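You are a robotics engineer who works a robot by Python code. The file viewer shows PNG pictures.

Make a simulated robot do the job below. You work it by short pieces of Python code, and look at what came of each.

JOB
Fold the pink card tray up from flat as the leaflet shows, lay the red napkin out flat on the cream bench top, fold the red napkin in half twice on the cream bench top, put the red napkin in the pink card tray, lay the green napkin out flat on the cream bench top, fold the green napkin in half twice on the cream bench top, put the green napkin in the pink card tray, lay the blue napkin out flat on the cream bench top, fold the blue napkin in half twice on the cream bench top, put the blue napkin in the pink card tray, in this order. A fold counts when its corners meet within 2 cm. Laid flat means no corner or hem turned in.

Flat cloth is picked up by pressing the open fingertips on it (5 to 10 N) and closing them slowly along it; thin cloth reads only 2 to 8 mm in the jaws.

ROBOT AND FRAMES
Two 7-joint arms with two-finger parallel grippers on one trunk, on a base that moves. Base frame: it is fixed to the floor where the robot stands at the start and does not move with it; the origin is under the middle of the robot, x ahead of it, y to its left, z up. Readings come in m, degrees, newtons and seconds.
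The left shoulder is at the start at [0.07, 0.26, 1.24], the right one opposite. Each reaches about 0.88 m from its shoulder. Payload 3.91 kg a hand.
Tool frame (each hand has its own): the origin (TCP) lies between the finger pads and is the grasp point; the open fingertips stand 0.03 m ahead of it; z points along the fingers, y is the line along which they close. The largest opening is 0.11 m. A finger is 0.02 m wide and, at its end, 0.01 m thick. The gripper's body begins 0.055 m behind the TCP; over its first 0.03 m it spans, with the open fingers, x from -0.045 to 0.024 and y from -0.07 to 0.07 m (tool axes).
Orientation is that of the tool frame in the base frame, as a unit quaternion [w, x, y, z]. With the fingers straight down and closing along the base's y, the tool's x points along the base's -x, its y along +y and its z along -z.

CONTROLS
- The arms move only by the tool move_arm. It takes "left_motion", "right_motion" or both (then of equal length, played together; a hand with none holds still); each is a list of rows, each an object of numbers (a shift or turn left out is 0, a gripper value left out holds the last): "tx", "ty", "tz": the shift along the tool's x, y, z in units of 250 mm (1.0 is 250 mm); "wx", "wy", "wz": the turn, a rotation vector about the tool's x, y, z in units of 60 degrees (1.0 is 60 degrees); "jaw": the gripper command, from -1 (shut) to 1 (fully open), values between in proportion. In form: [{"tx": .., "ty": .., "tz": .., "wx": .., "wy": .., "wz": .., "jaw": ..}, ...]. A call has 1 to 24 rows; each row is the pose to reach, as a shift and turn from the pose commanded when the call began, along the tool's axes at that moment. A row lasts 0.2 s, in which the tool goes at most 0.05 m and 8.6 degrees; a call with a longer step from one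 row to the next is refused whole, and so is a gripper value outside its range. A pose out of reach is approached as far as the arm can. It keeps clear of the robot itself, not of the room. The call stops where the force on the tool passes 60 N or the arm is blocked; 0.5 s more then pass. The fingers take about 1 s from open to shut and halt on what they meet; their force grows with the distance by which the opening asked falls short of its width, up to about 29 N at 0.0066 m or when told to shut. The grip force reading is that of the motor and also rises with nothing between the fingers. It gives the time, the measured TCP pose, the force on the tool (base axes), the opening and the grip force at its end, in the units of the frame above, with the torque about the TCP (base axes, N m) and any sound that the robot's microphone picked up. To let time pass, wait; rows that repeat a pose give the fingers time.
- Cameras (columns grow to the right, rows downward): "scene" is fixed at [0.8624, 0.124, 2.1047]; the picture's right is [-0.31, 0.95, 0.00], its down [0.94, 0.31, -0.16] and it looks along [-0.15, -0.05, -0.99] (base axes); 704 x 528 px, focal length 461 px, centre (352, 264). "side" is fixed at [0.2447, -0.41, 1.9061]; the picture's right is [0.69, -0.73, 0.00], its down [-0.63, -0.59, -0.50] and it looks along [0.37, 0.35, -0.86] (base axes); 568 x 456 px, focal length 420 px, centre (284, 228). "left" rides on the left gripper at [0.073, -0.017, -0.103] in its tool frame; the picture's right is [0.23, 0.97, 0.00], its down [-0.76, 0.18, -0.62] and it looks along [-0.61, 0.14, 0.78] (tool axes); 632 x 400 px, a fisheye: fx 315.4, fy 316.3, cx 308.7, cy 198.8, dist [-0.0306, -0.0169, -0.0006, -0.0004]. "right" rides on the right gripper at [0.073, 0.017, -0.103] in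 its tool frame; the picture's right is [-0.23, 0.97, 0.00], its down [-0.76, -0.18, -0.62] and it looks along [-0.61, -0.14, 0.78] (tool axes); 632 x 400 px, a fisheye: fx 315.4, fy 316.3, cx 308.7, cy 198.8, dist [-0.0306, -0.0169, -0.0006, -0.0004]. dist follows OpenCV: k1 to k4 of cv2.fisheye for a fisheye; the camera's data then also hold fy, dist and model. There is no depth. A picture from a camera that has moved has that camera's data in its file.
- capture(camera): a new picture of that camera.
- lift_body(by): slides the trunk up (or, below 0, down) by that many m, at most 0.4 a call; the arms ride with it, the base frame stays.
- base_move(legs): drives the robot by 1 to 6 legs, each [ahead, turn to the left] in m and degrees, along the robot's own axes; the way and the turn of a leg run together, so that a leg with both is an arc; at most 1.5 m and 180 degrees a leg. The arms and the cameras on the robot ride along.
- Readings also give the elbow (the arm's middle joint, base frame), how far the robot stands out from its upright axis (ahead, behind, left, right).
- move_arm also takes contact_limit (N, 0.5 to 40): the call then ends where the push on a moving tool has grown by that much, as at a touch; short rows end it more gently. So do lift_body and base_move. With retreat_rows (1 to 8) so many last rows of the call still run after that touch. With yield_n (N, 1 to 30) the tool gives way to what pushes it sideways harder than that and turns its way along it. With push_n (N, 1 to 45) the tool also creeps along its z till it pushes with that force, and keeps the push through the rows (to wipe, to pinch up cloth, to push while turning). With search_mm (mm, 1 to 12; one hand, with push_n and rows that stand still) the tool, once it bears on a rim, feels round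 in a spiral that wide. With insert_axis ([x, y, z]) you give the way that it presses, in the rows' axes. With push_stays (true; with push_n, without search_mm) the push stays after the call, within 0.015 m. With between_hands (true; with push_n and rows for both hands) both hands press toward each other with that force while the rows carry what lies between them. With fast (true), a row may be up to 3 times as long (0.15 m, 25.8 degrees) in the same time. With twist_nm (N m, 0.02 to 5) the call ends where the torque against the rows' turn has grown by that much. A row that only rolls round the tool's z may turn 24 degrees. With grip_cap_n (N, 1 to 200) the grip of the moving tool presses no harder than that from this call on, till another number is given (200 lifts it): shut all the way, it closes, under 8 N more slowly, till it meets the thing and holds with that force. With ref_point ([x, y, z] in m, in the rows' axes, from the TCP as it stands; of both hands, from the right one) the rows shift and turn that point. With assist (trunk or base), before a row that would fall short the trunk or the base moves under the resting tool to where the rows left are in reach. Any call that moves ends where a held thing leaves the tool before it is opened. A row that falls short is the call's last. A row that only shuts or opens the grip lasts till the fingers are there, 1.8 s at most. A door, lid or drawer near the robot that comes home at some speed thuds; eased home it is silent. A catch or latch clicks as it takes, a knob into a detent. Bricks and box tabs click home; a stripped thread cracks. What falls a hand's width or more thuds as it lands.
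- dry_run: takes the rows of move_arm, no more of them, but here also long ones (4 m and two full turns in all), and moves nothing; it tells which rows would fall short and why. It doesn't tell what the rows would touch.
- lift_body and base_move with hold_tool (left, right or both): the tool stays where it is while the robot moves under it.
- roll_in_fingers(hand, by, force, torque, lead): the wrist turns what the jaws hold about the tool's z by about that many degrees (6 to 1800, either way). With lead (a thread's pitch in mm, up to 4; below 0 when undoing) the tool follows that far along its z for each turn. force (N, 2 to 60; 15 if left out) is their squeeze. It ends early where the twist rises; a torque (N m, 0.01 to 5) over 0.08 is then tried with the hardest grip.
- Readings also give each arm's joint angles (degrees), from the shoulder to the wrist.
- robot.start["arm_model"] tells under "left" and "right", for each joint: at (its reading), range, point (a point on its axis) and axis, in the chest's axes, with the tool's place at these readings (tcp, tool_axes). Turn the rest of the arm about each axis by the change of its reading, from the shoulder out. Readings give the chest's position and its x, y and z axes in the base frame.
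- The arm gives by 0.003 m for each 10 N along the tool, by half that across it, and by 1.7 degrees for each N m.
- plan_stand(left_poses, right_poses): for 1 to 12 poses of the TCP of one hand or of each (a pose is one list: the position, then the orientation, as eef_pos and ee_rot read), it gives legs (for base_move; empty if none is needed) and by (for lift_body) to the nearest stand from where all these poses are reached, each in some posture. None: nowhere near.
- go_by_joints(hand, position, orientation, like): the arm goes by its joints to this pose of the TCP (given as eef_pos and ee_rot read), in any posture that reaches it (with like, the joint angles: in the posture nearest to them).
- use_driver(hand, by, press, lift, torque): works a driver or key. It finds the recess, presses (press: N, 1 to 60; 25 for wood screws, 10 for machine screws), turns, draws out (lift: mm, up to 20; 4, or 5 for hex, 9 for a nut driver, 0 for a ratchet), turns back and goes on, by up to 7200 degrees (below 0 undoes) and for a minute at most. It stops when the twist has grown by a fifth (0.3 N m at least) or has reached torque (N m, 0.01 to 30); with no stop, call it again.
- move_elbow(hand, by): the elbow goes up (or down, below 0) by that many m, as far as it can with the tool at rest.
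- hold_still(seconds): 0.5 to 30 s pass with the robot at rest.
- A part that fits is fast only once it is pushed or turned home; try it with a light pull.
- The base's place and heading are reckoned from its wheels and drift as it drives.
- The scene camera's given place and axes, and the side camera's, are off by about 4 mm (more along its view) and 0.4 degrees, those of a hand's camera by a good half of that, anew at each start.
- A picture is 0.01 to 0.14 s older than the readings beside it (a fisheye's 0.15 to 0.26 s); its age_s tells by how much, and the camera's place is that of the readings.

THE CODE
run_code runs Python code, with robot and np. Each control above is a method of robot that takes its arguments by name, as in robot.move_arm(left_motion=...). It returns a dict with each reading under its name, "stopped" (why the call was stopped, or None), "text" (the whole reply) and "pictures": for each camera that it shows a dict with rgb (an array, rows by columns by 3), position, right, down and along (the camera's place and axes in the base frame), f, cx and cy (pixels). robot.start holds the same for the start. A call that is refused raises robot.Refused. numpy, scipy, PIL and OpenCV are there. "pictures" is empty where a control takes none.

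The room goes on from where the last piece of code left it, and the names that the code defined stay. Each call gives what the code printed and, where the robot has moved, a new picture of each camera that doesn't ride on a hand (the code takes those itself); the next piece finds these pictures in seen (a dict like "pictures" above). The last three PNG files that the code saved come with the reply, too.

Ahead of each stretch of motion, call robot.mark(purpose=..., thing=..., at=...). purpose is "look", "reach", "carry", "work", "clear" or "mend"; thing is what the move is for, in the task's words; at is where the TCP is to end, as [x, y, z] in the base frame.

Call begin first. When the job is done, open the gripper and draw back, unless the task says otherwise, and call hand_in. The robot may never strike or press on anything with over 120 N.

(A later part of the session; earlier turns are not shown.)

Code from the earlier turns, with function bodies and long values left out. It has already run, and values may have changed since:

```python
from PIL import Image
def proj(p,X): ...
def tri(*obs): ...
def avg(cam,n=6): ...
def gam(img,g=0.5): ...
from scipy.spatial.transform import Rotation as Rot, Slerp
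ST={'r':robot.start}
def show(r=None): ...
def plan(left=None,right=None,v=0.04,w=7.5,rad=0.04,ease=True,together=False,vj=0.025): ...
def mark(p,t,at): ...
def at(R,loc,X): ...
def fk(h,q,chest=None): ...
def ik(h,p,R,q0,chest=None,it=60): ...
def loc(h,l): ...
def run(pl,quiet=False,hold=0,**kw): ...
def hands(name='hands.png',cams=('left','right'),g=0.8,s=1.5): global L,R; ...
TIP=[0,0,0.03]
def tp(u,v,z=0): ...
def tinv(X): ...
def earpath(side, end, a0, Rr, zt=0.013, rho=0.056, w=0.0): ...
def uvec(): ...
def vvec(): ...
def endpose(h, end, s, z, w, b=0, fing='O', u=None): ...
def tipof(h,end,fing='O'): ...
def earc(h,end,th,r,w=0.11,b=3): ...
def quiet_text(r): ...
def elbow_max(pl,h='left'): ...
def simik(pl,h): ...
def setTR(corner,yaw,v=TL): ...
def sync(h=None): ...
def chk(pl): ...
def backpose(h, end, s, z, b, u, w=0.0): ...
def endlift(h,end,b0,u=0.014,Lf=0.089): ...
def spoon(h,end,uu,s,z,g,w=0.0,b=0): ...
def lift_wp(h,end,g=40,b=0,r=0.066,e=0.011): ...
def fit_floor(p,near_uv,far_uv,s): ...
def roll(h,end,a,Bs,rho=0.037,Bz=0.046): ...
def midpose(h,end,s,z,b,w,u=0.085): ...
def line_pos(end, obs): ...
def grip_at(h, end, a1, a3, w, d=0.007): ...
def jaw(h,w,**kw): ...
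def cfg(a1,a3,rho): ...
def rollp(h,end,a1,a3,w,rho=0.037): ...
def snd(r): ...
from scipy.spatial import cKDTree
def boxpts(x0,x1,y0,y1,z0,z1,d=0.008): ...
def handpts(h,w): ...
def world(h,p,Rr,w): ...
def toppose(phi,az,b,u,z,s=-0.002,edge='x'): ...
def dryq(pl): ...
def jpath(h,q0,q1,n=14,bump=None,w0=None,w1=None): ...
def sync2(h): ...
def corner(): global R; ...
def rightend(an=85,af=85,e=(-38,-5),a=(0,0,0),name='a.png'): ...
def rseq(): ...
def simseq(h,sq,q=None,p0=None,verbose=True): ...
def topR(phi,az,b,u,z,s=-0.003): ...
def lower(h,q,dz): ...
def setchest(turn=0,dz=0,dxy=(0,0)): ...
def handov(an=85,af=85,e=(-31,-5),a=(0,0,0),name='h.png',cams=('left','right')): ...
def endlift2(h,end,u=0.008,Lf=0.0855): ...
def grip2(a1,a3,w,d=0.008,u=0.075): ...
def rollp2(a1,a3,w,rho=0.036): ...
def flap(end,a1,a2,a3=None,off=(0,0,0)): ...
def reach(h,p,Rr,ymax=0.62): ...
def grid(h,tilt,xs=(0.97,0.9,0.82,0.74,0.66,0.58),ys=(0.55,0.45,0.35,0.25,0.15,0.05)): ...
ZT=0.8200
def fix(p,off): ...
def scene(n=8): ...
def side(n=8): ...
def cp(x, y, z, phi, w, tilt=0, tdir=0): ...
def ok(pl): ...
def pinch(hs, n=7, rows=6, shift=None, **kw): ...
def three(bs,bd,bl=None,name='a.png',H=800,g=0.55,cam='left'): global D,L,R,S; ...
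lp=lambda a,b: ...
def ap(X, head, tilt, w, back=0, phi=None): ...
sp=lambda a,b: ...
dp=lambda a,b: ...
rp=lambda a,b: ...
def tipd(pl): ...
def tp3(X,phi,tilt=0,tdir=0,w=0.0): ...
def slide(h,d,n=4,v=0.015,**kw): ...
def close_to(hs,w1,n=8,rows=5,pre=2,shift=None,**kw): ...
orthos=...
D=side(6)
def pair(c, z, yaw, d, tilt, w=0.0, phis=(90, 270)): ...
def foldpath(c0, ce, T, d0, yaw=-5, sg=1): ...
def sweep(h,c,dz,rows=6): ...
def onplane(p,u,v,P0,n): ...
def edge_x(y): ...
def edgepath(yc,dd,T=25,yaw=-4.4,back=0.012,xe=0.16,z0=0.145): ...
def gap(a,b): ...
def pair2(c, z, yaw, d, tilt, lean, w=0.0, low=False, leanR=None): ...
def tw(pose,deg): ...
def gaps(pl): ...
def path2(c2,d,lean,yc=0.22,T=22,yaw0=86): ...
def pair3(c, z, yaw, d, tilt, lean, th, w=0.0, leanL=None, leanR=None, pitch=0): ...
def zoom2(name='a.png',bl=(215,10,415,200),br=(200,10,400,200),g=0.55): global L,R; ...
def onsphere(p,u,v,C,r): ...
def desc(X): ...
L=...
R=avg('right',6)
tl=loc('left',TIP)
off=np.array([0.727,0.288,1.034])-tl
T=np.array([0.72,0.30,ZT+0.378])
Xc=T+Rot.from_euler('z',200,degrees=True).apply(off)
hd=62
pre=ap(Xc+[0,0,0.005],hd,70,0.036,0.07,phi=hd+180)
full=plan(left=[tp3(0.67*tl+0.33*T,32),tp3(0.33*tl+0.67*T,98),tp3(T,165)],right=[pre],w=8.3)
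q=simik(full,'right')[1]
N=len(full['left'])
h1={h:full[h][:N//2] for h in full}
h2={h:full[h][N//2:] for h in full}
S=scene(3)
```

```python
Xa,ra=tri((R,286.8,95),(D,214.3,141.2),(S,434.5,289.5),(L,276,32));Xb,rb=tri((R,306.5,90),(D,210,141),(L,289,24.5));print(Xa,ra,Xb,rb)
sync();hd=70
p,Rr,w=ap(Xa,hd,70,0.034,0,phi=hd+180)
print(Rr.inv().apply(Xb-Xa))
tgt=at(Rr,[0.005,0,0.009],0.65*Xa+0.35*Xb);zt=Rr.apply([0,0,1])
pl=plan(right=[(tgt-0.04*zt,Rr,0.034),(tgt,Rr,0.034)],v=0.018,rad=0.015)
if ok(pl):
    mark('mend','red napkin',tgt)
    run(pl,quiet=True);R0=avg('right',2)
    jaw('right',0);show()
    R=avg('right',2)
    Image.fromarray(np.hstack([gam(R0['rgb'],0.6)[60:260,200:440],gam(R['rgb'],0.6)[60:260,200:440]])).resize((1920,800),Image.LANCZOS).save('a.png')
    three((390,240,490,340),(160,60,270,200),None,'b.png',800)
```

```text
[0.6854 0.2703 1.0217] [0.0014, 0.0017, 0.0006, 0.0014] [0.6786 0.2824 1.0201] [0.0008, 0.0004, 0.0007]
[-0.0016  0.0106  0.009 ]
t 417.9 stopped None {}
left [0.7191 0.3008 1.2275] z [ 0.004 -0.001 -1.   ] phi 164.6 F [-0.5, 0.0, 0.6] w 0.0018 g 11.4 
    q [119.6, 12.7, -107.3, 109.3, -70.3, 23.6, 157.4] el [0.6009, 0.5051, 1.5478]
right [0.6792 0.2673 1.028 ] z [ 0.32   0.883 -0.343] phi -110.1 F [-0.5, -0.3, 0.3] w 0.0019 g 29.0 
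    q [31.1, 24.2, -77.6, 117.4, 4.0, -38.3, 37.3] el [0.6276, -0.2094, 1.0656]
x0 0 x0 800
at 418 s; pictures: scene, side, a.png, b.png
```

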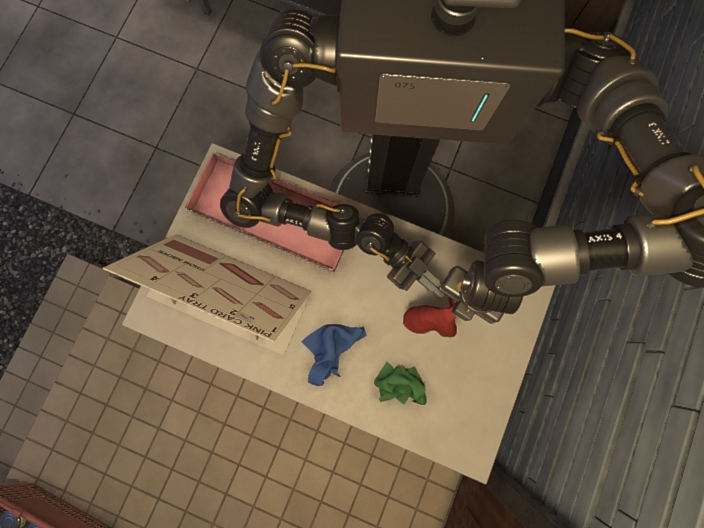

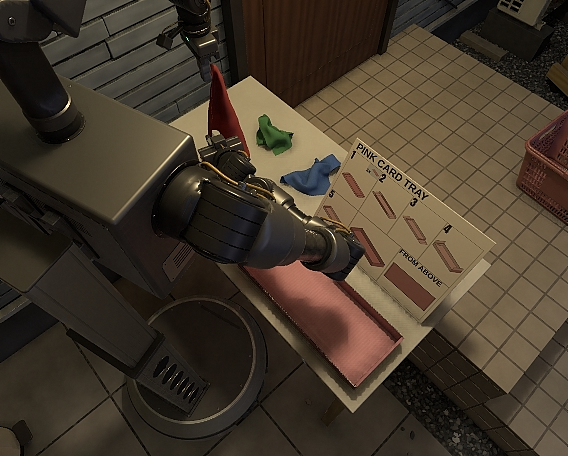

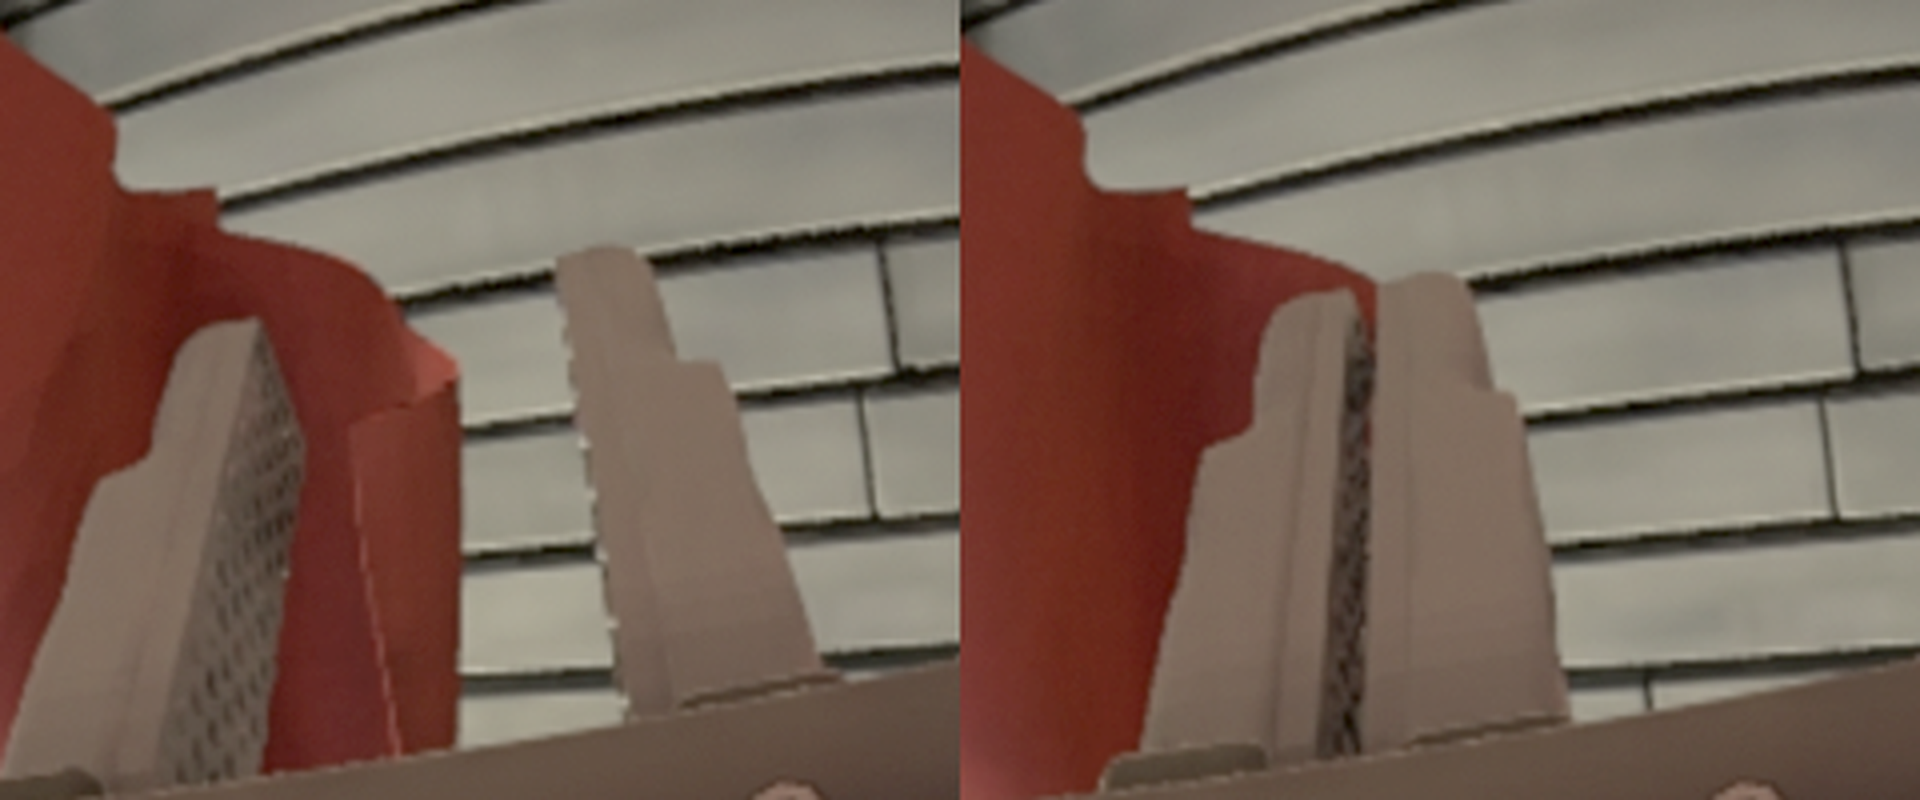

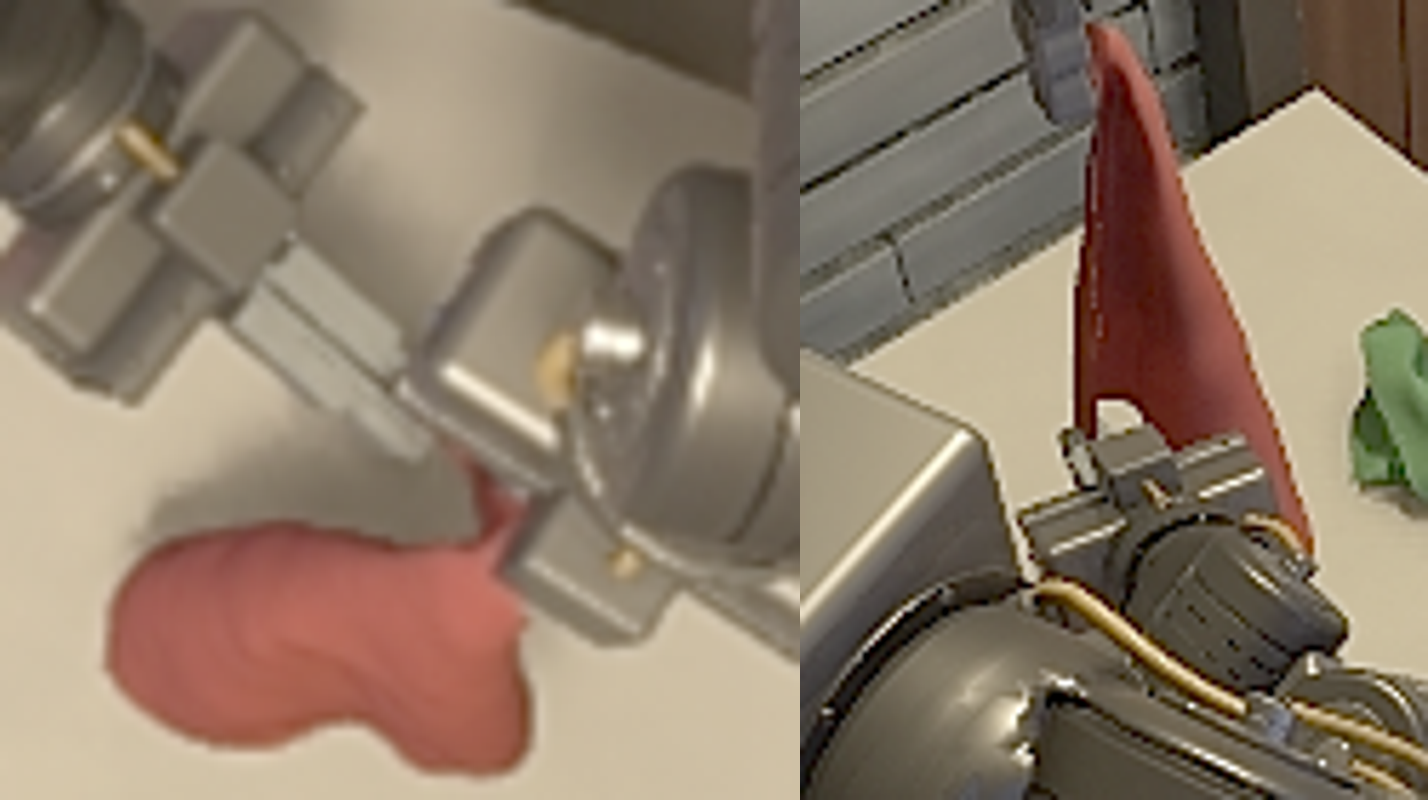

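```python
LF=np.array([[0.766+a*0.135+(-0.031)*b,-0.029-0.411*b-0.01*a,ZT+0.263*a] for a in np.linspace(0,1,10) for b in np.linspace(0,1,14)]);LFT=cKDTree(LF)
def leaf(pl,h='right'):
    q=np.array(ST['r'][h+'_joint angles']);m=9
    for p,Rr,w in pl[h]:
        q,_=ik(h,p,Rr,q);J=np.vstack([fk(h,q)[2][2:],p])
        P=np.vstack([J[i]+(J[i+1]-J[i])*t for i in range(len(J)-1) for t in np.linspace(0,1,6)])
        m=min(m,LFT.query(P)[0].min())
    return round(m,3)
sync()
fin=pair2((0.60,0.245),0.285,-4.4,0.226,-8,8)
mid=(tp3([0.68,0.335,ZT+0.335],125,3,-90),ap([0.655,0.20,ZT+0.235],80,40,0.0,0,phi=260))
pl=plan(left=[mid[0],fin[0]],right=[mid[1],fin[1]],together=True,v=0.025,w=6.5)
print(tipd(pl),gaps(pl),leaf(pl),simik(pl,'left')[0].max(),simik(pl,'right')[1])
if max(tipd(pl))<0.229 and leaf(pl)>0.1 and ok(pl):
    mark('mend','red napkin',pl['right'][-1][0])
    run(pl)
    hands('h.png',s=1.5,g=0.6)
    three((360,200,520,320),(130,60,290,220),None,'b.png',800)
```

```text
[0.176, 0.167, 0.161, 0.159, 0.159, 0.162, 0.167, 0.173, 0.18, 0.189, 0.199, 0.211, 0.221, 0.226] 0.118 0.186 0.6 [ 97.  11. -91. 139. -74.   2. 147.]
t 421.4 stopped None {}
left [0.6134 0.3614 1.1341] z [-0.149 -0.132 -0.98 ] phi 86.8 F [0.1, -0.3, 0.0] w 0.0018 g 11.3 
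    q [110.8, 28.6, -114.3, 129.5, -60.9, 14.7, 82.1] el [0.5739, 0.6036, 1.4807]
right [0.5951 0.1273 1.134 ] z [-0.127  0.153 -0.98 ] phi -95.5 F [-0.7, -0.2, -0.8] w 0.0019 g 29.2 
    q [99.9, 11.2, -95.3, 138.7, -69.3, 1.6, 146.3] el [0.7851, -0.0858, 1.4326]
x0 0 x0 1066
at 424 s; pictures: scene, side, h.png, b.png
```

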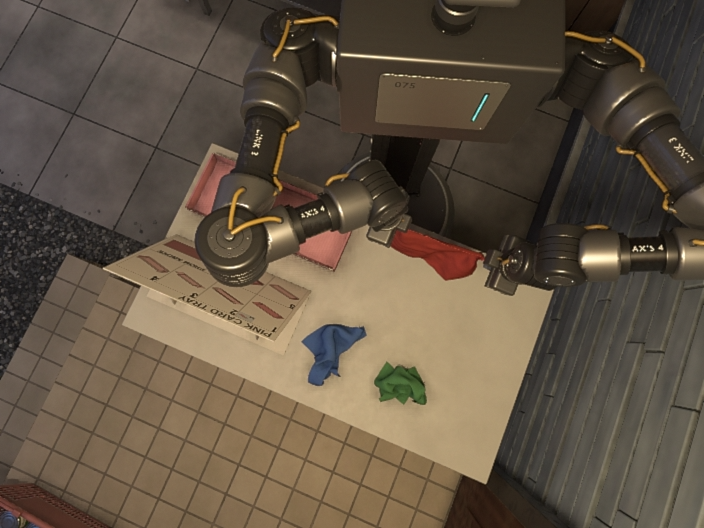

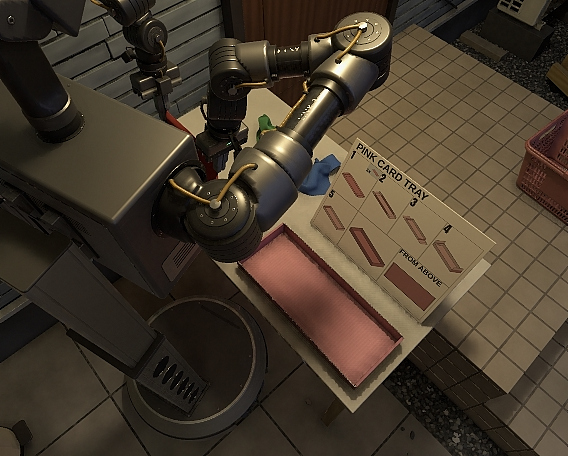

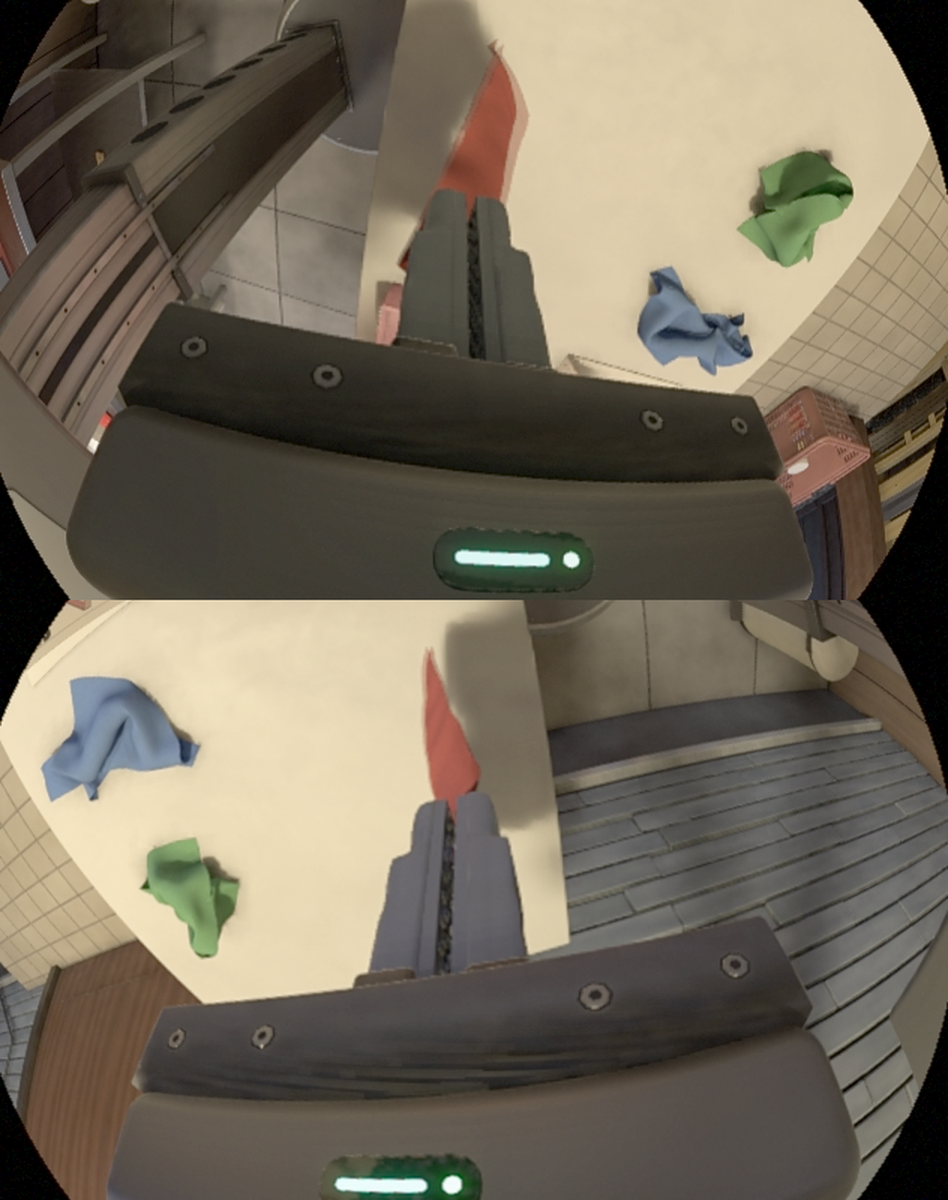

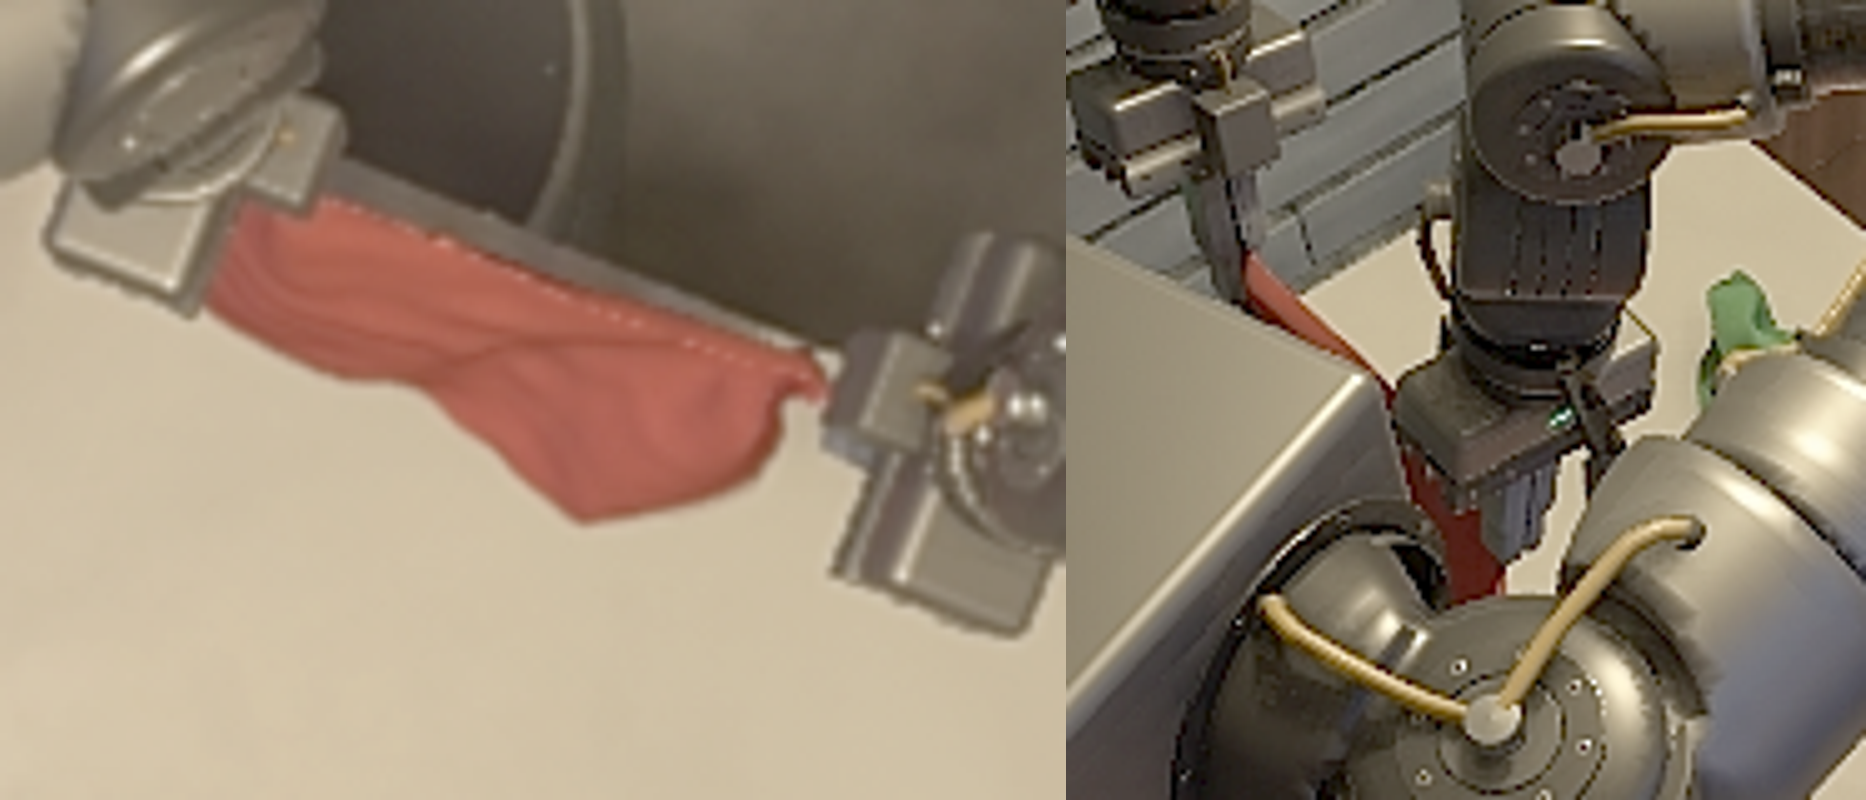

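```python
yc=0.25;ex=edge_x(yc);yaw=-4.4;dd=0.229
for T in (28,34,40):
    wp=[pair2((ex+0.03,yc),0.275,yaw,dd,-T*0.75,6),pair2((ex-0.035,yc),0.258,yaw,dd,-T,5),pair2((ex-0.035,yc),0.185,yaw,dd,-T,5),pair2((ex+0.06,yc-0.004),0.125,yaw,dd,-24,5),pair2((ex+0.18,yc-0.012),0.07,yaw,dd,-12,5),pair2((ex+0.305,yc-0.02),0.05,yaw,dd,0,5)]
    pl=plan(left=[a for a,b in wp],right=[b for a,b in wp],together=True,v=0.028,rad=0.03)
    t=dryq(pl);print(T,len(pl['left']),t[:200],simik(pl,'left')[0].max(),leaf(pl))
    if 'every row' in t: break
if ok(pl):
    mark('mend','red napkin',pl['right'][-1][0])
    run(pl)
    hands('h.png',s=1.5,g=0.7)
    orthos('b.png',0.50,0.86,0.08,0.42,1900,z=0.002)
```

```text
28 22 every row is in reach 0.6 0.145
t 429.0 stopped None {}
left [0.8143 0.346  0.8989] z [-0.009 -0.087 -0.996] phi 85.5 F [0.3, -0.1, 0.1] w 0.0018 g 11.5 
    q [82.8, 5.4, -127.3, 65.9, -48.5, 11.2, 48.2] el [0.654, 0.4746, 1.3039]
right [0.7967 0.1143 0.9002] z [ 0.005  0.086 -0.996] phi -94.5 F [0.2, 0.0, 0.0] w 0.0019 g 29.1 
    q [78.8, 14.7, -116.0, 87.2, -55.7, -9.4, 89.7] el [0.7814, -0.1118, 1.2823]
at 429 s; pictures: scene, side, h.png, b.png
```

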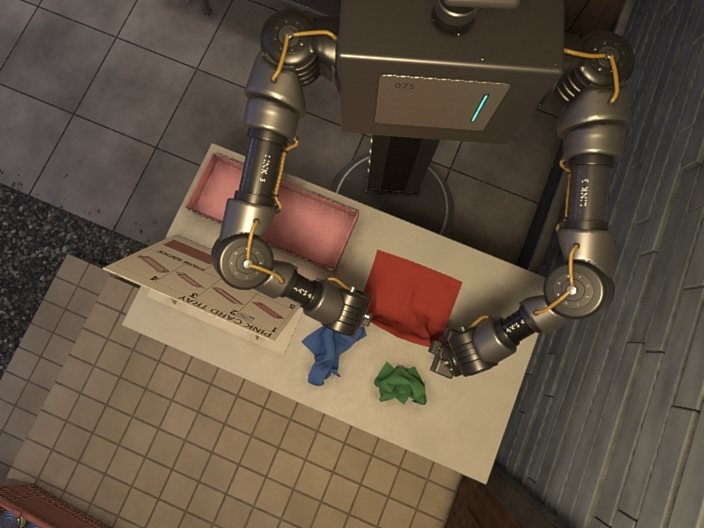

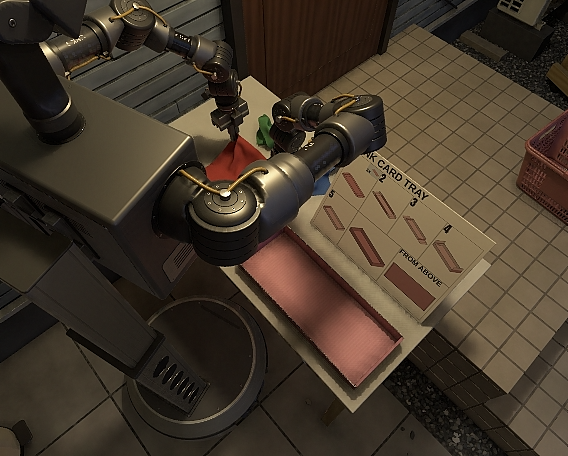

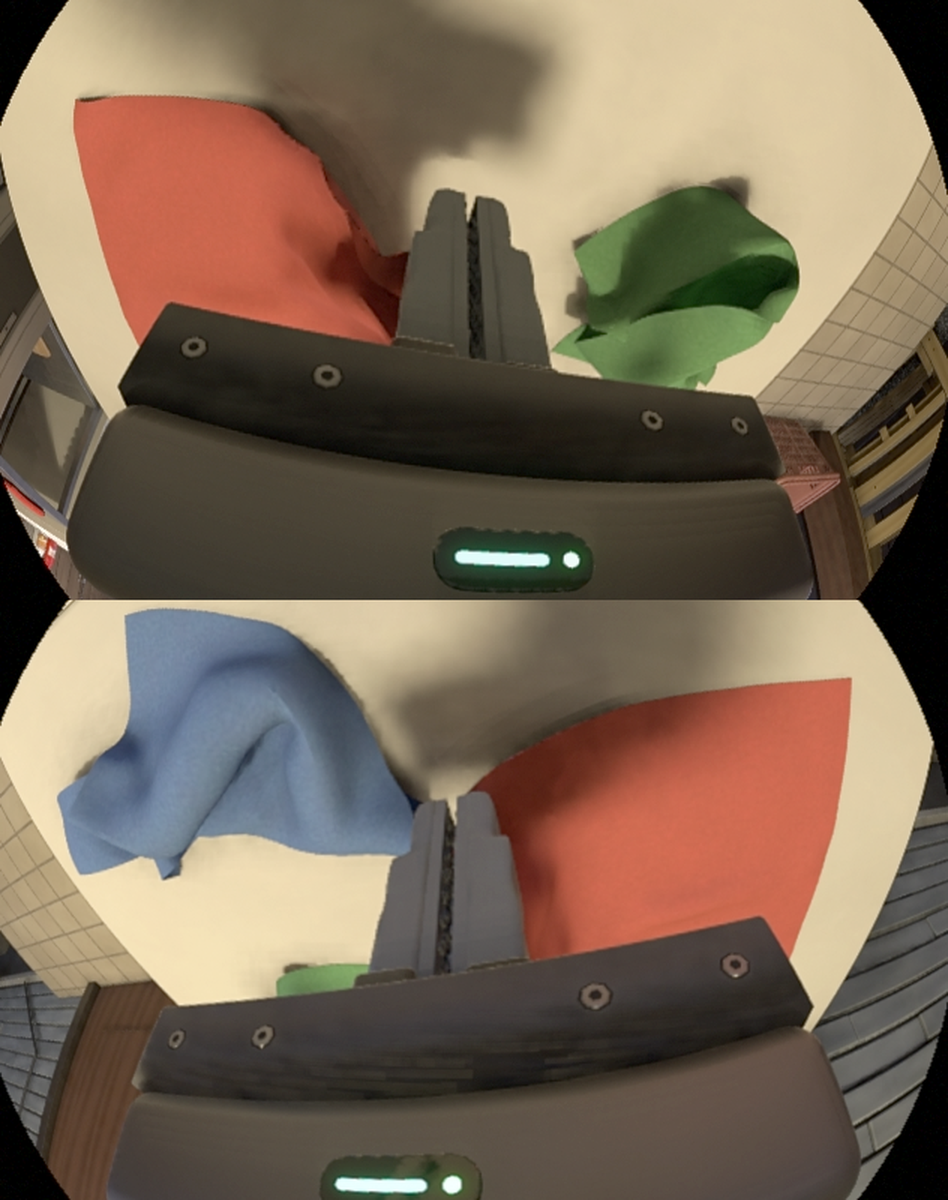

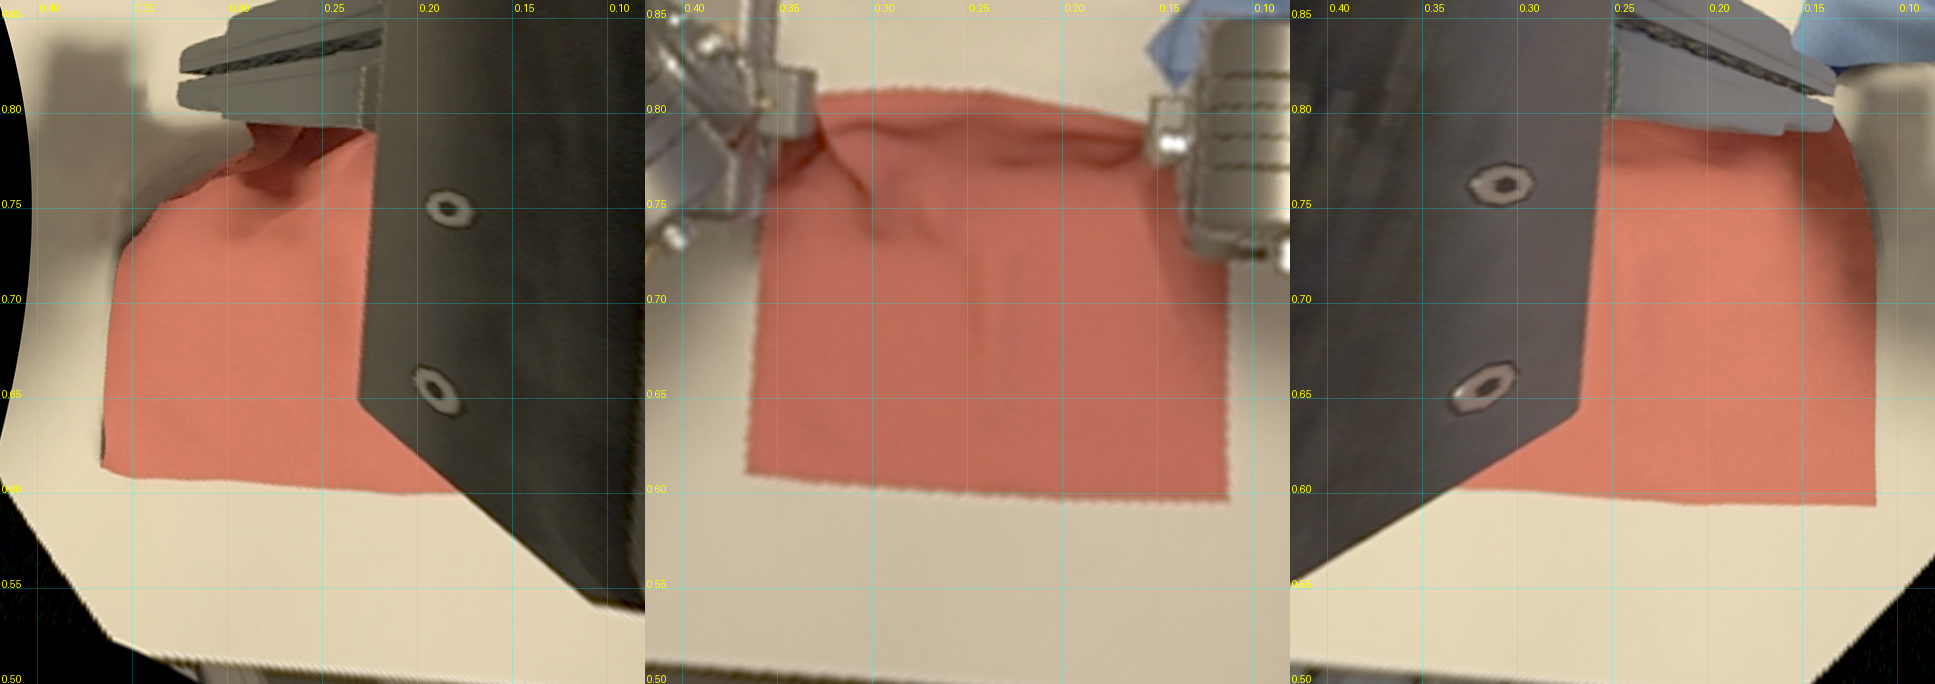

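```python
NL=np.array([0.611,0.366]);NR=np.array([0.594,0.112]);u=np.array([np.cos(np.radians(-3.8)),np.sin(np.radians(-3.8))]);e=np.array([-u[1],u[0]])
def lp(xy,z,phi,tilt,tdir,w=0.0):
    p,Rr,w=tp3([0,0,0],phi,tilt,tdir,w);c=Rr.apply([0.006,0,-0.013])   # corner relative to the tip
    return tp3([xy[0]-c[0],xy[1]-c[1],ZT+z],phi,tilt,tdir,w)
fl=NL+0.006*u-0.007*e;fr=NR+0.019*u+0.009*e
ls=[lp(fl+0.155*u,0.10,95,3,0),lp(fl+0.08*u,0.088,112,12,15),lp(fl+0.018*u,0.035,126,20,30),lp(fl,0.016,129,22,35)]
rs=[tp3([*(fr+0.142*u),ZT+0.10],266,5,10),tp3([*(fr+0.07*u),ZT+0.088],266,13,5),tp3([*(fr+0.016*u),ZT+0.035],266,20,0),tp3([*fr,ZT+0.015],266,22,0)]
pl=plan(left=ls,right=rs,together=True,v=0.022,rad=0.03)
print(tipd(pl),gaps(pl),simik(pl,'left')[0].max())
if ok(pl):
    mark('mend','red napkin',pl['right'][-1][0])
    run(pl)
    hands('h.png',s=2,g=0.7)
    orthos('b.png',0.55,0.80,0.08,0.42,1900,z=0.002)
```

```text
[0.23, 0.231, 0.232, 0.233, 0.233, 0.234, 0.234, 0.235, 0.235, 0.236, 0.237, 0.237, 0.237] 0.07 0.53
t 432.1 stopped None {}
left [0.6135 0.3483 0.8649] z [ 0.304  0.214 -0.928] phi 128.8 F [-0.1, -0.3, -0.3] w 0.0018 g 11.1 
    q [71.8, 6.8, -130.0, 111.3, -73.4, -48.7, 138.5] el [0.6271, 0.4823, 1.2297]
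right [0.6028 0.119  0.8632] z [ 0.374  0.003 -0.928] phi -93.5 F [0.2, 1.0, 0.4] w 0.0019 g 28.9 
    q [68.9, -14.1, -134.4, 109.9, -81.5, -45.2, 154.7] el [0.7084, 0.0573, 1.2199]
at 432 s; pictures: scene, side, h.png, b.png
```

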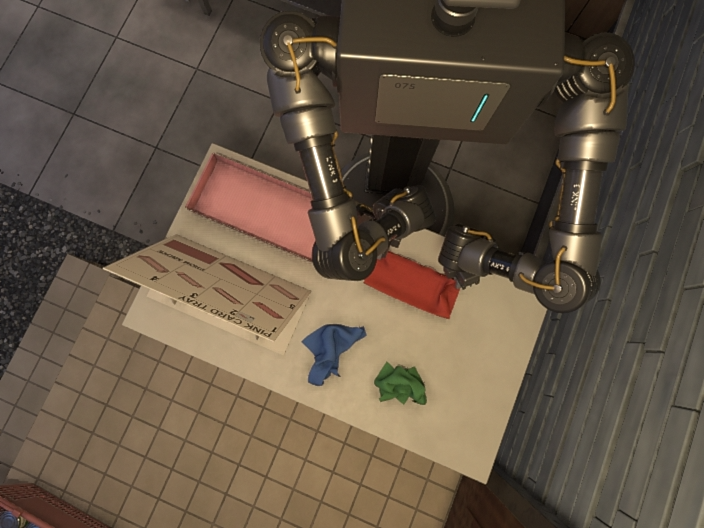

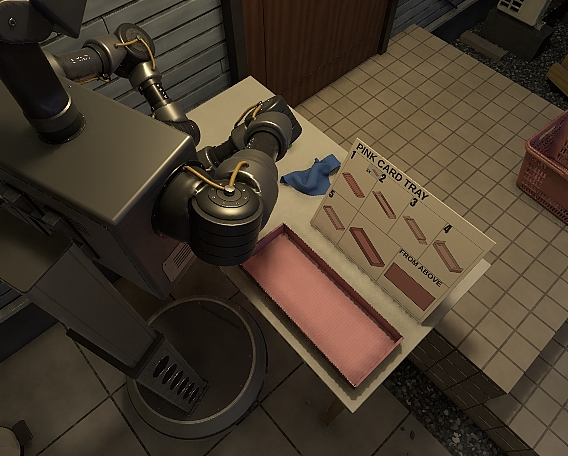

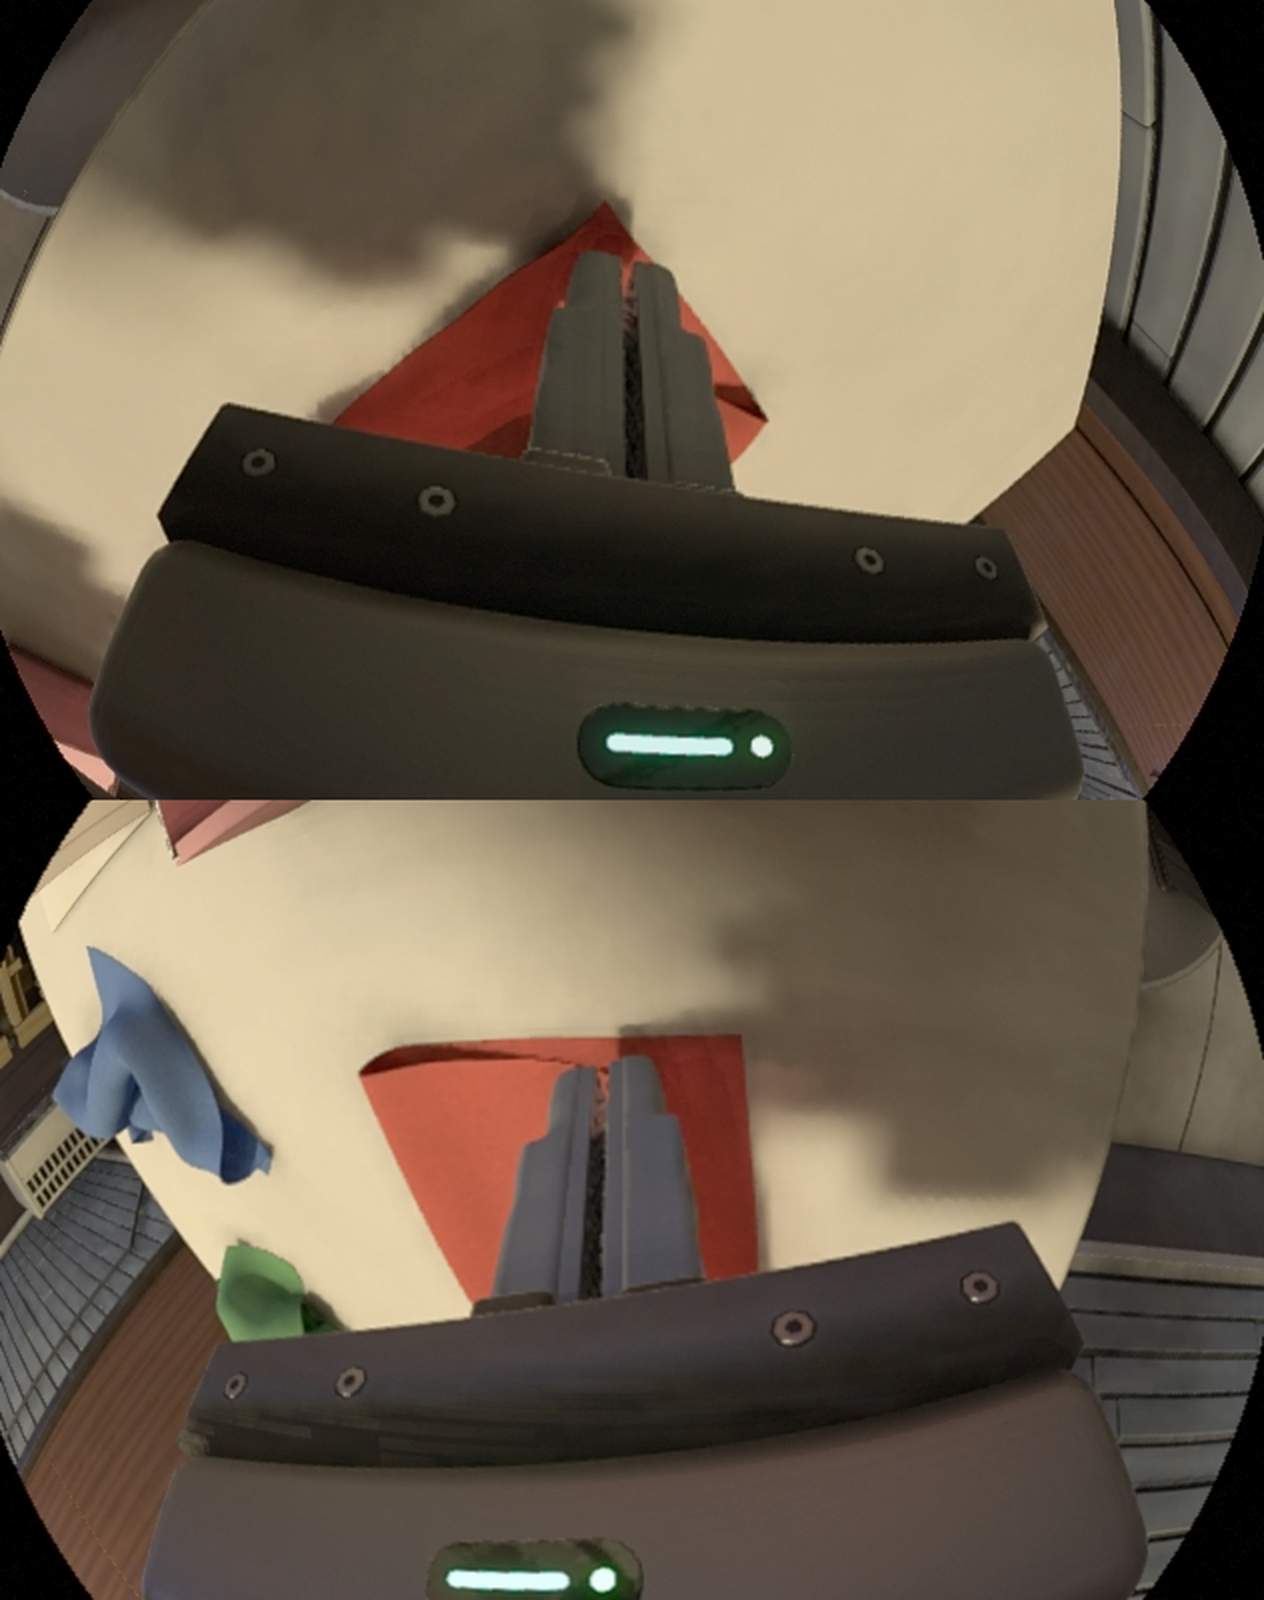

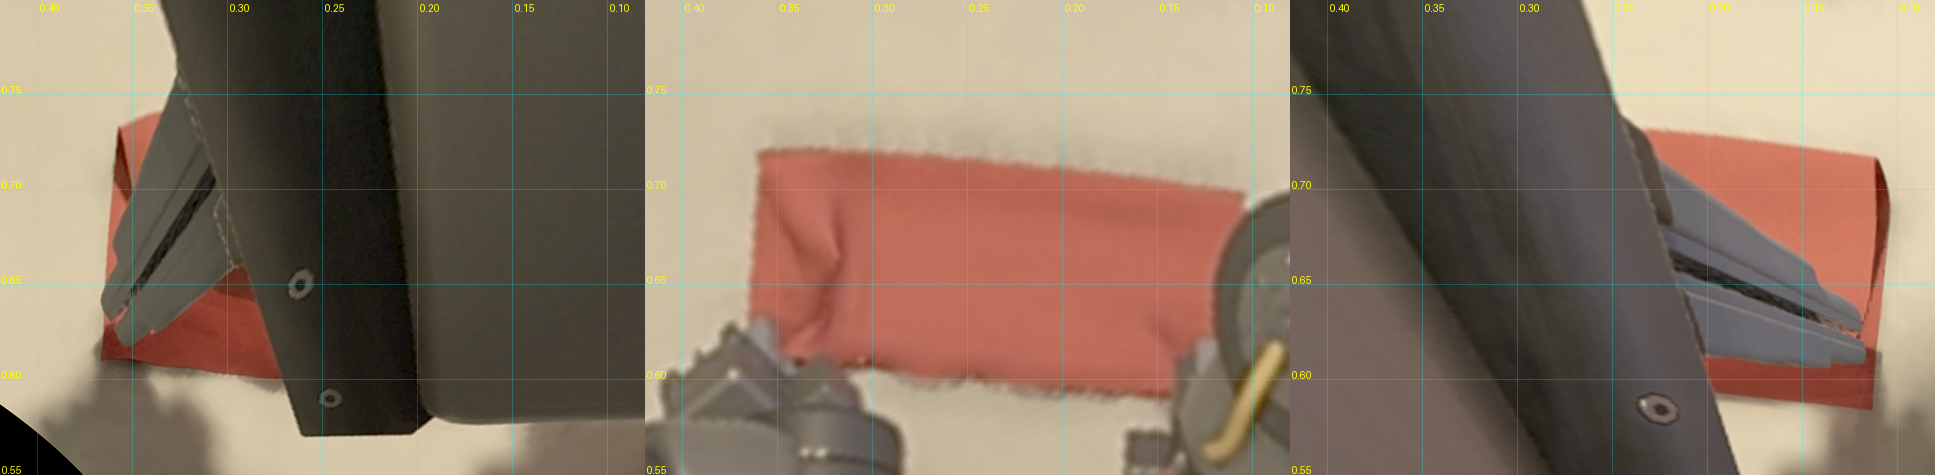

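```python
tl=loc('left',TIP);tr=loc('right',TIP)
dg=np.array([-0.75,0.66,0]);U=np.r_[u,0]
ls=[tp3(tl+0.003*dg+[0,0,0.004],129,22,35,0.024),tp3(tl+0.018*dg+[0,0,0.016],129,16,35,0.034),cp(0.615,0.375,0.085,138,0.06)]
rs=[tp3(tr-0.004*U+[0,0,0.003],266,22,0,0.022),tp3(tr-0.03*U+[0,0,0.008],266,16,0,0.026),cp(0.655,0.11,0.09,292,0.052)]
pl=plan(left=ls,right=rs,together=True,v=0.022,rad=0.012,vj=0.013)
if ok(pl):
    mark('clear','red napkin',pl['right'][-1][0])
    run(pl)
    hands('h.png',s=2,g=0.7)
    orthos('b.png',0.55,0.80,0.08,0.42,1900,z=0.004)
```

```text
t 435.3 stopped None {}
left [0.6151 0.3742 0.936 ] z [ 0.001  0.002 -1.   ] phi 138.4 F [-0.6, -0.4, -0.2] w 0.0598 g 0.1 
    q [82.5, 24.1, -119.6, 117.9, -63.5, -20.9, 125.5] el [0.6032, 0.5833, 1.3051]
right [0.656  0.1098 0.9413] z [-0.002  0.004 -1.   ] phi -68.0 F [-0.1, 0.0, 1.6] w 0.0526 g 0.1 
    q [83.8, 6.5, -120.4, 114.9, -63.4, -18.3, 97.1] el [0.7806, -0.0623, 1.3122]
at 435 s; pictures: scene, side, h.png, b.png
```

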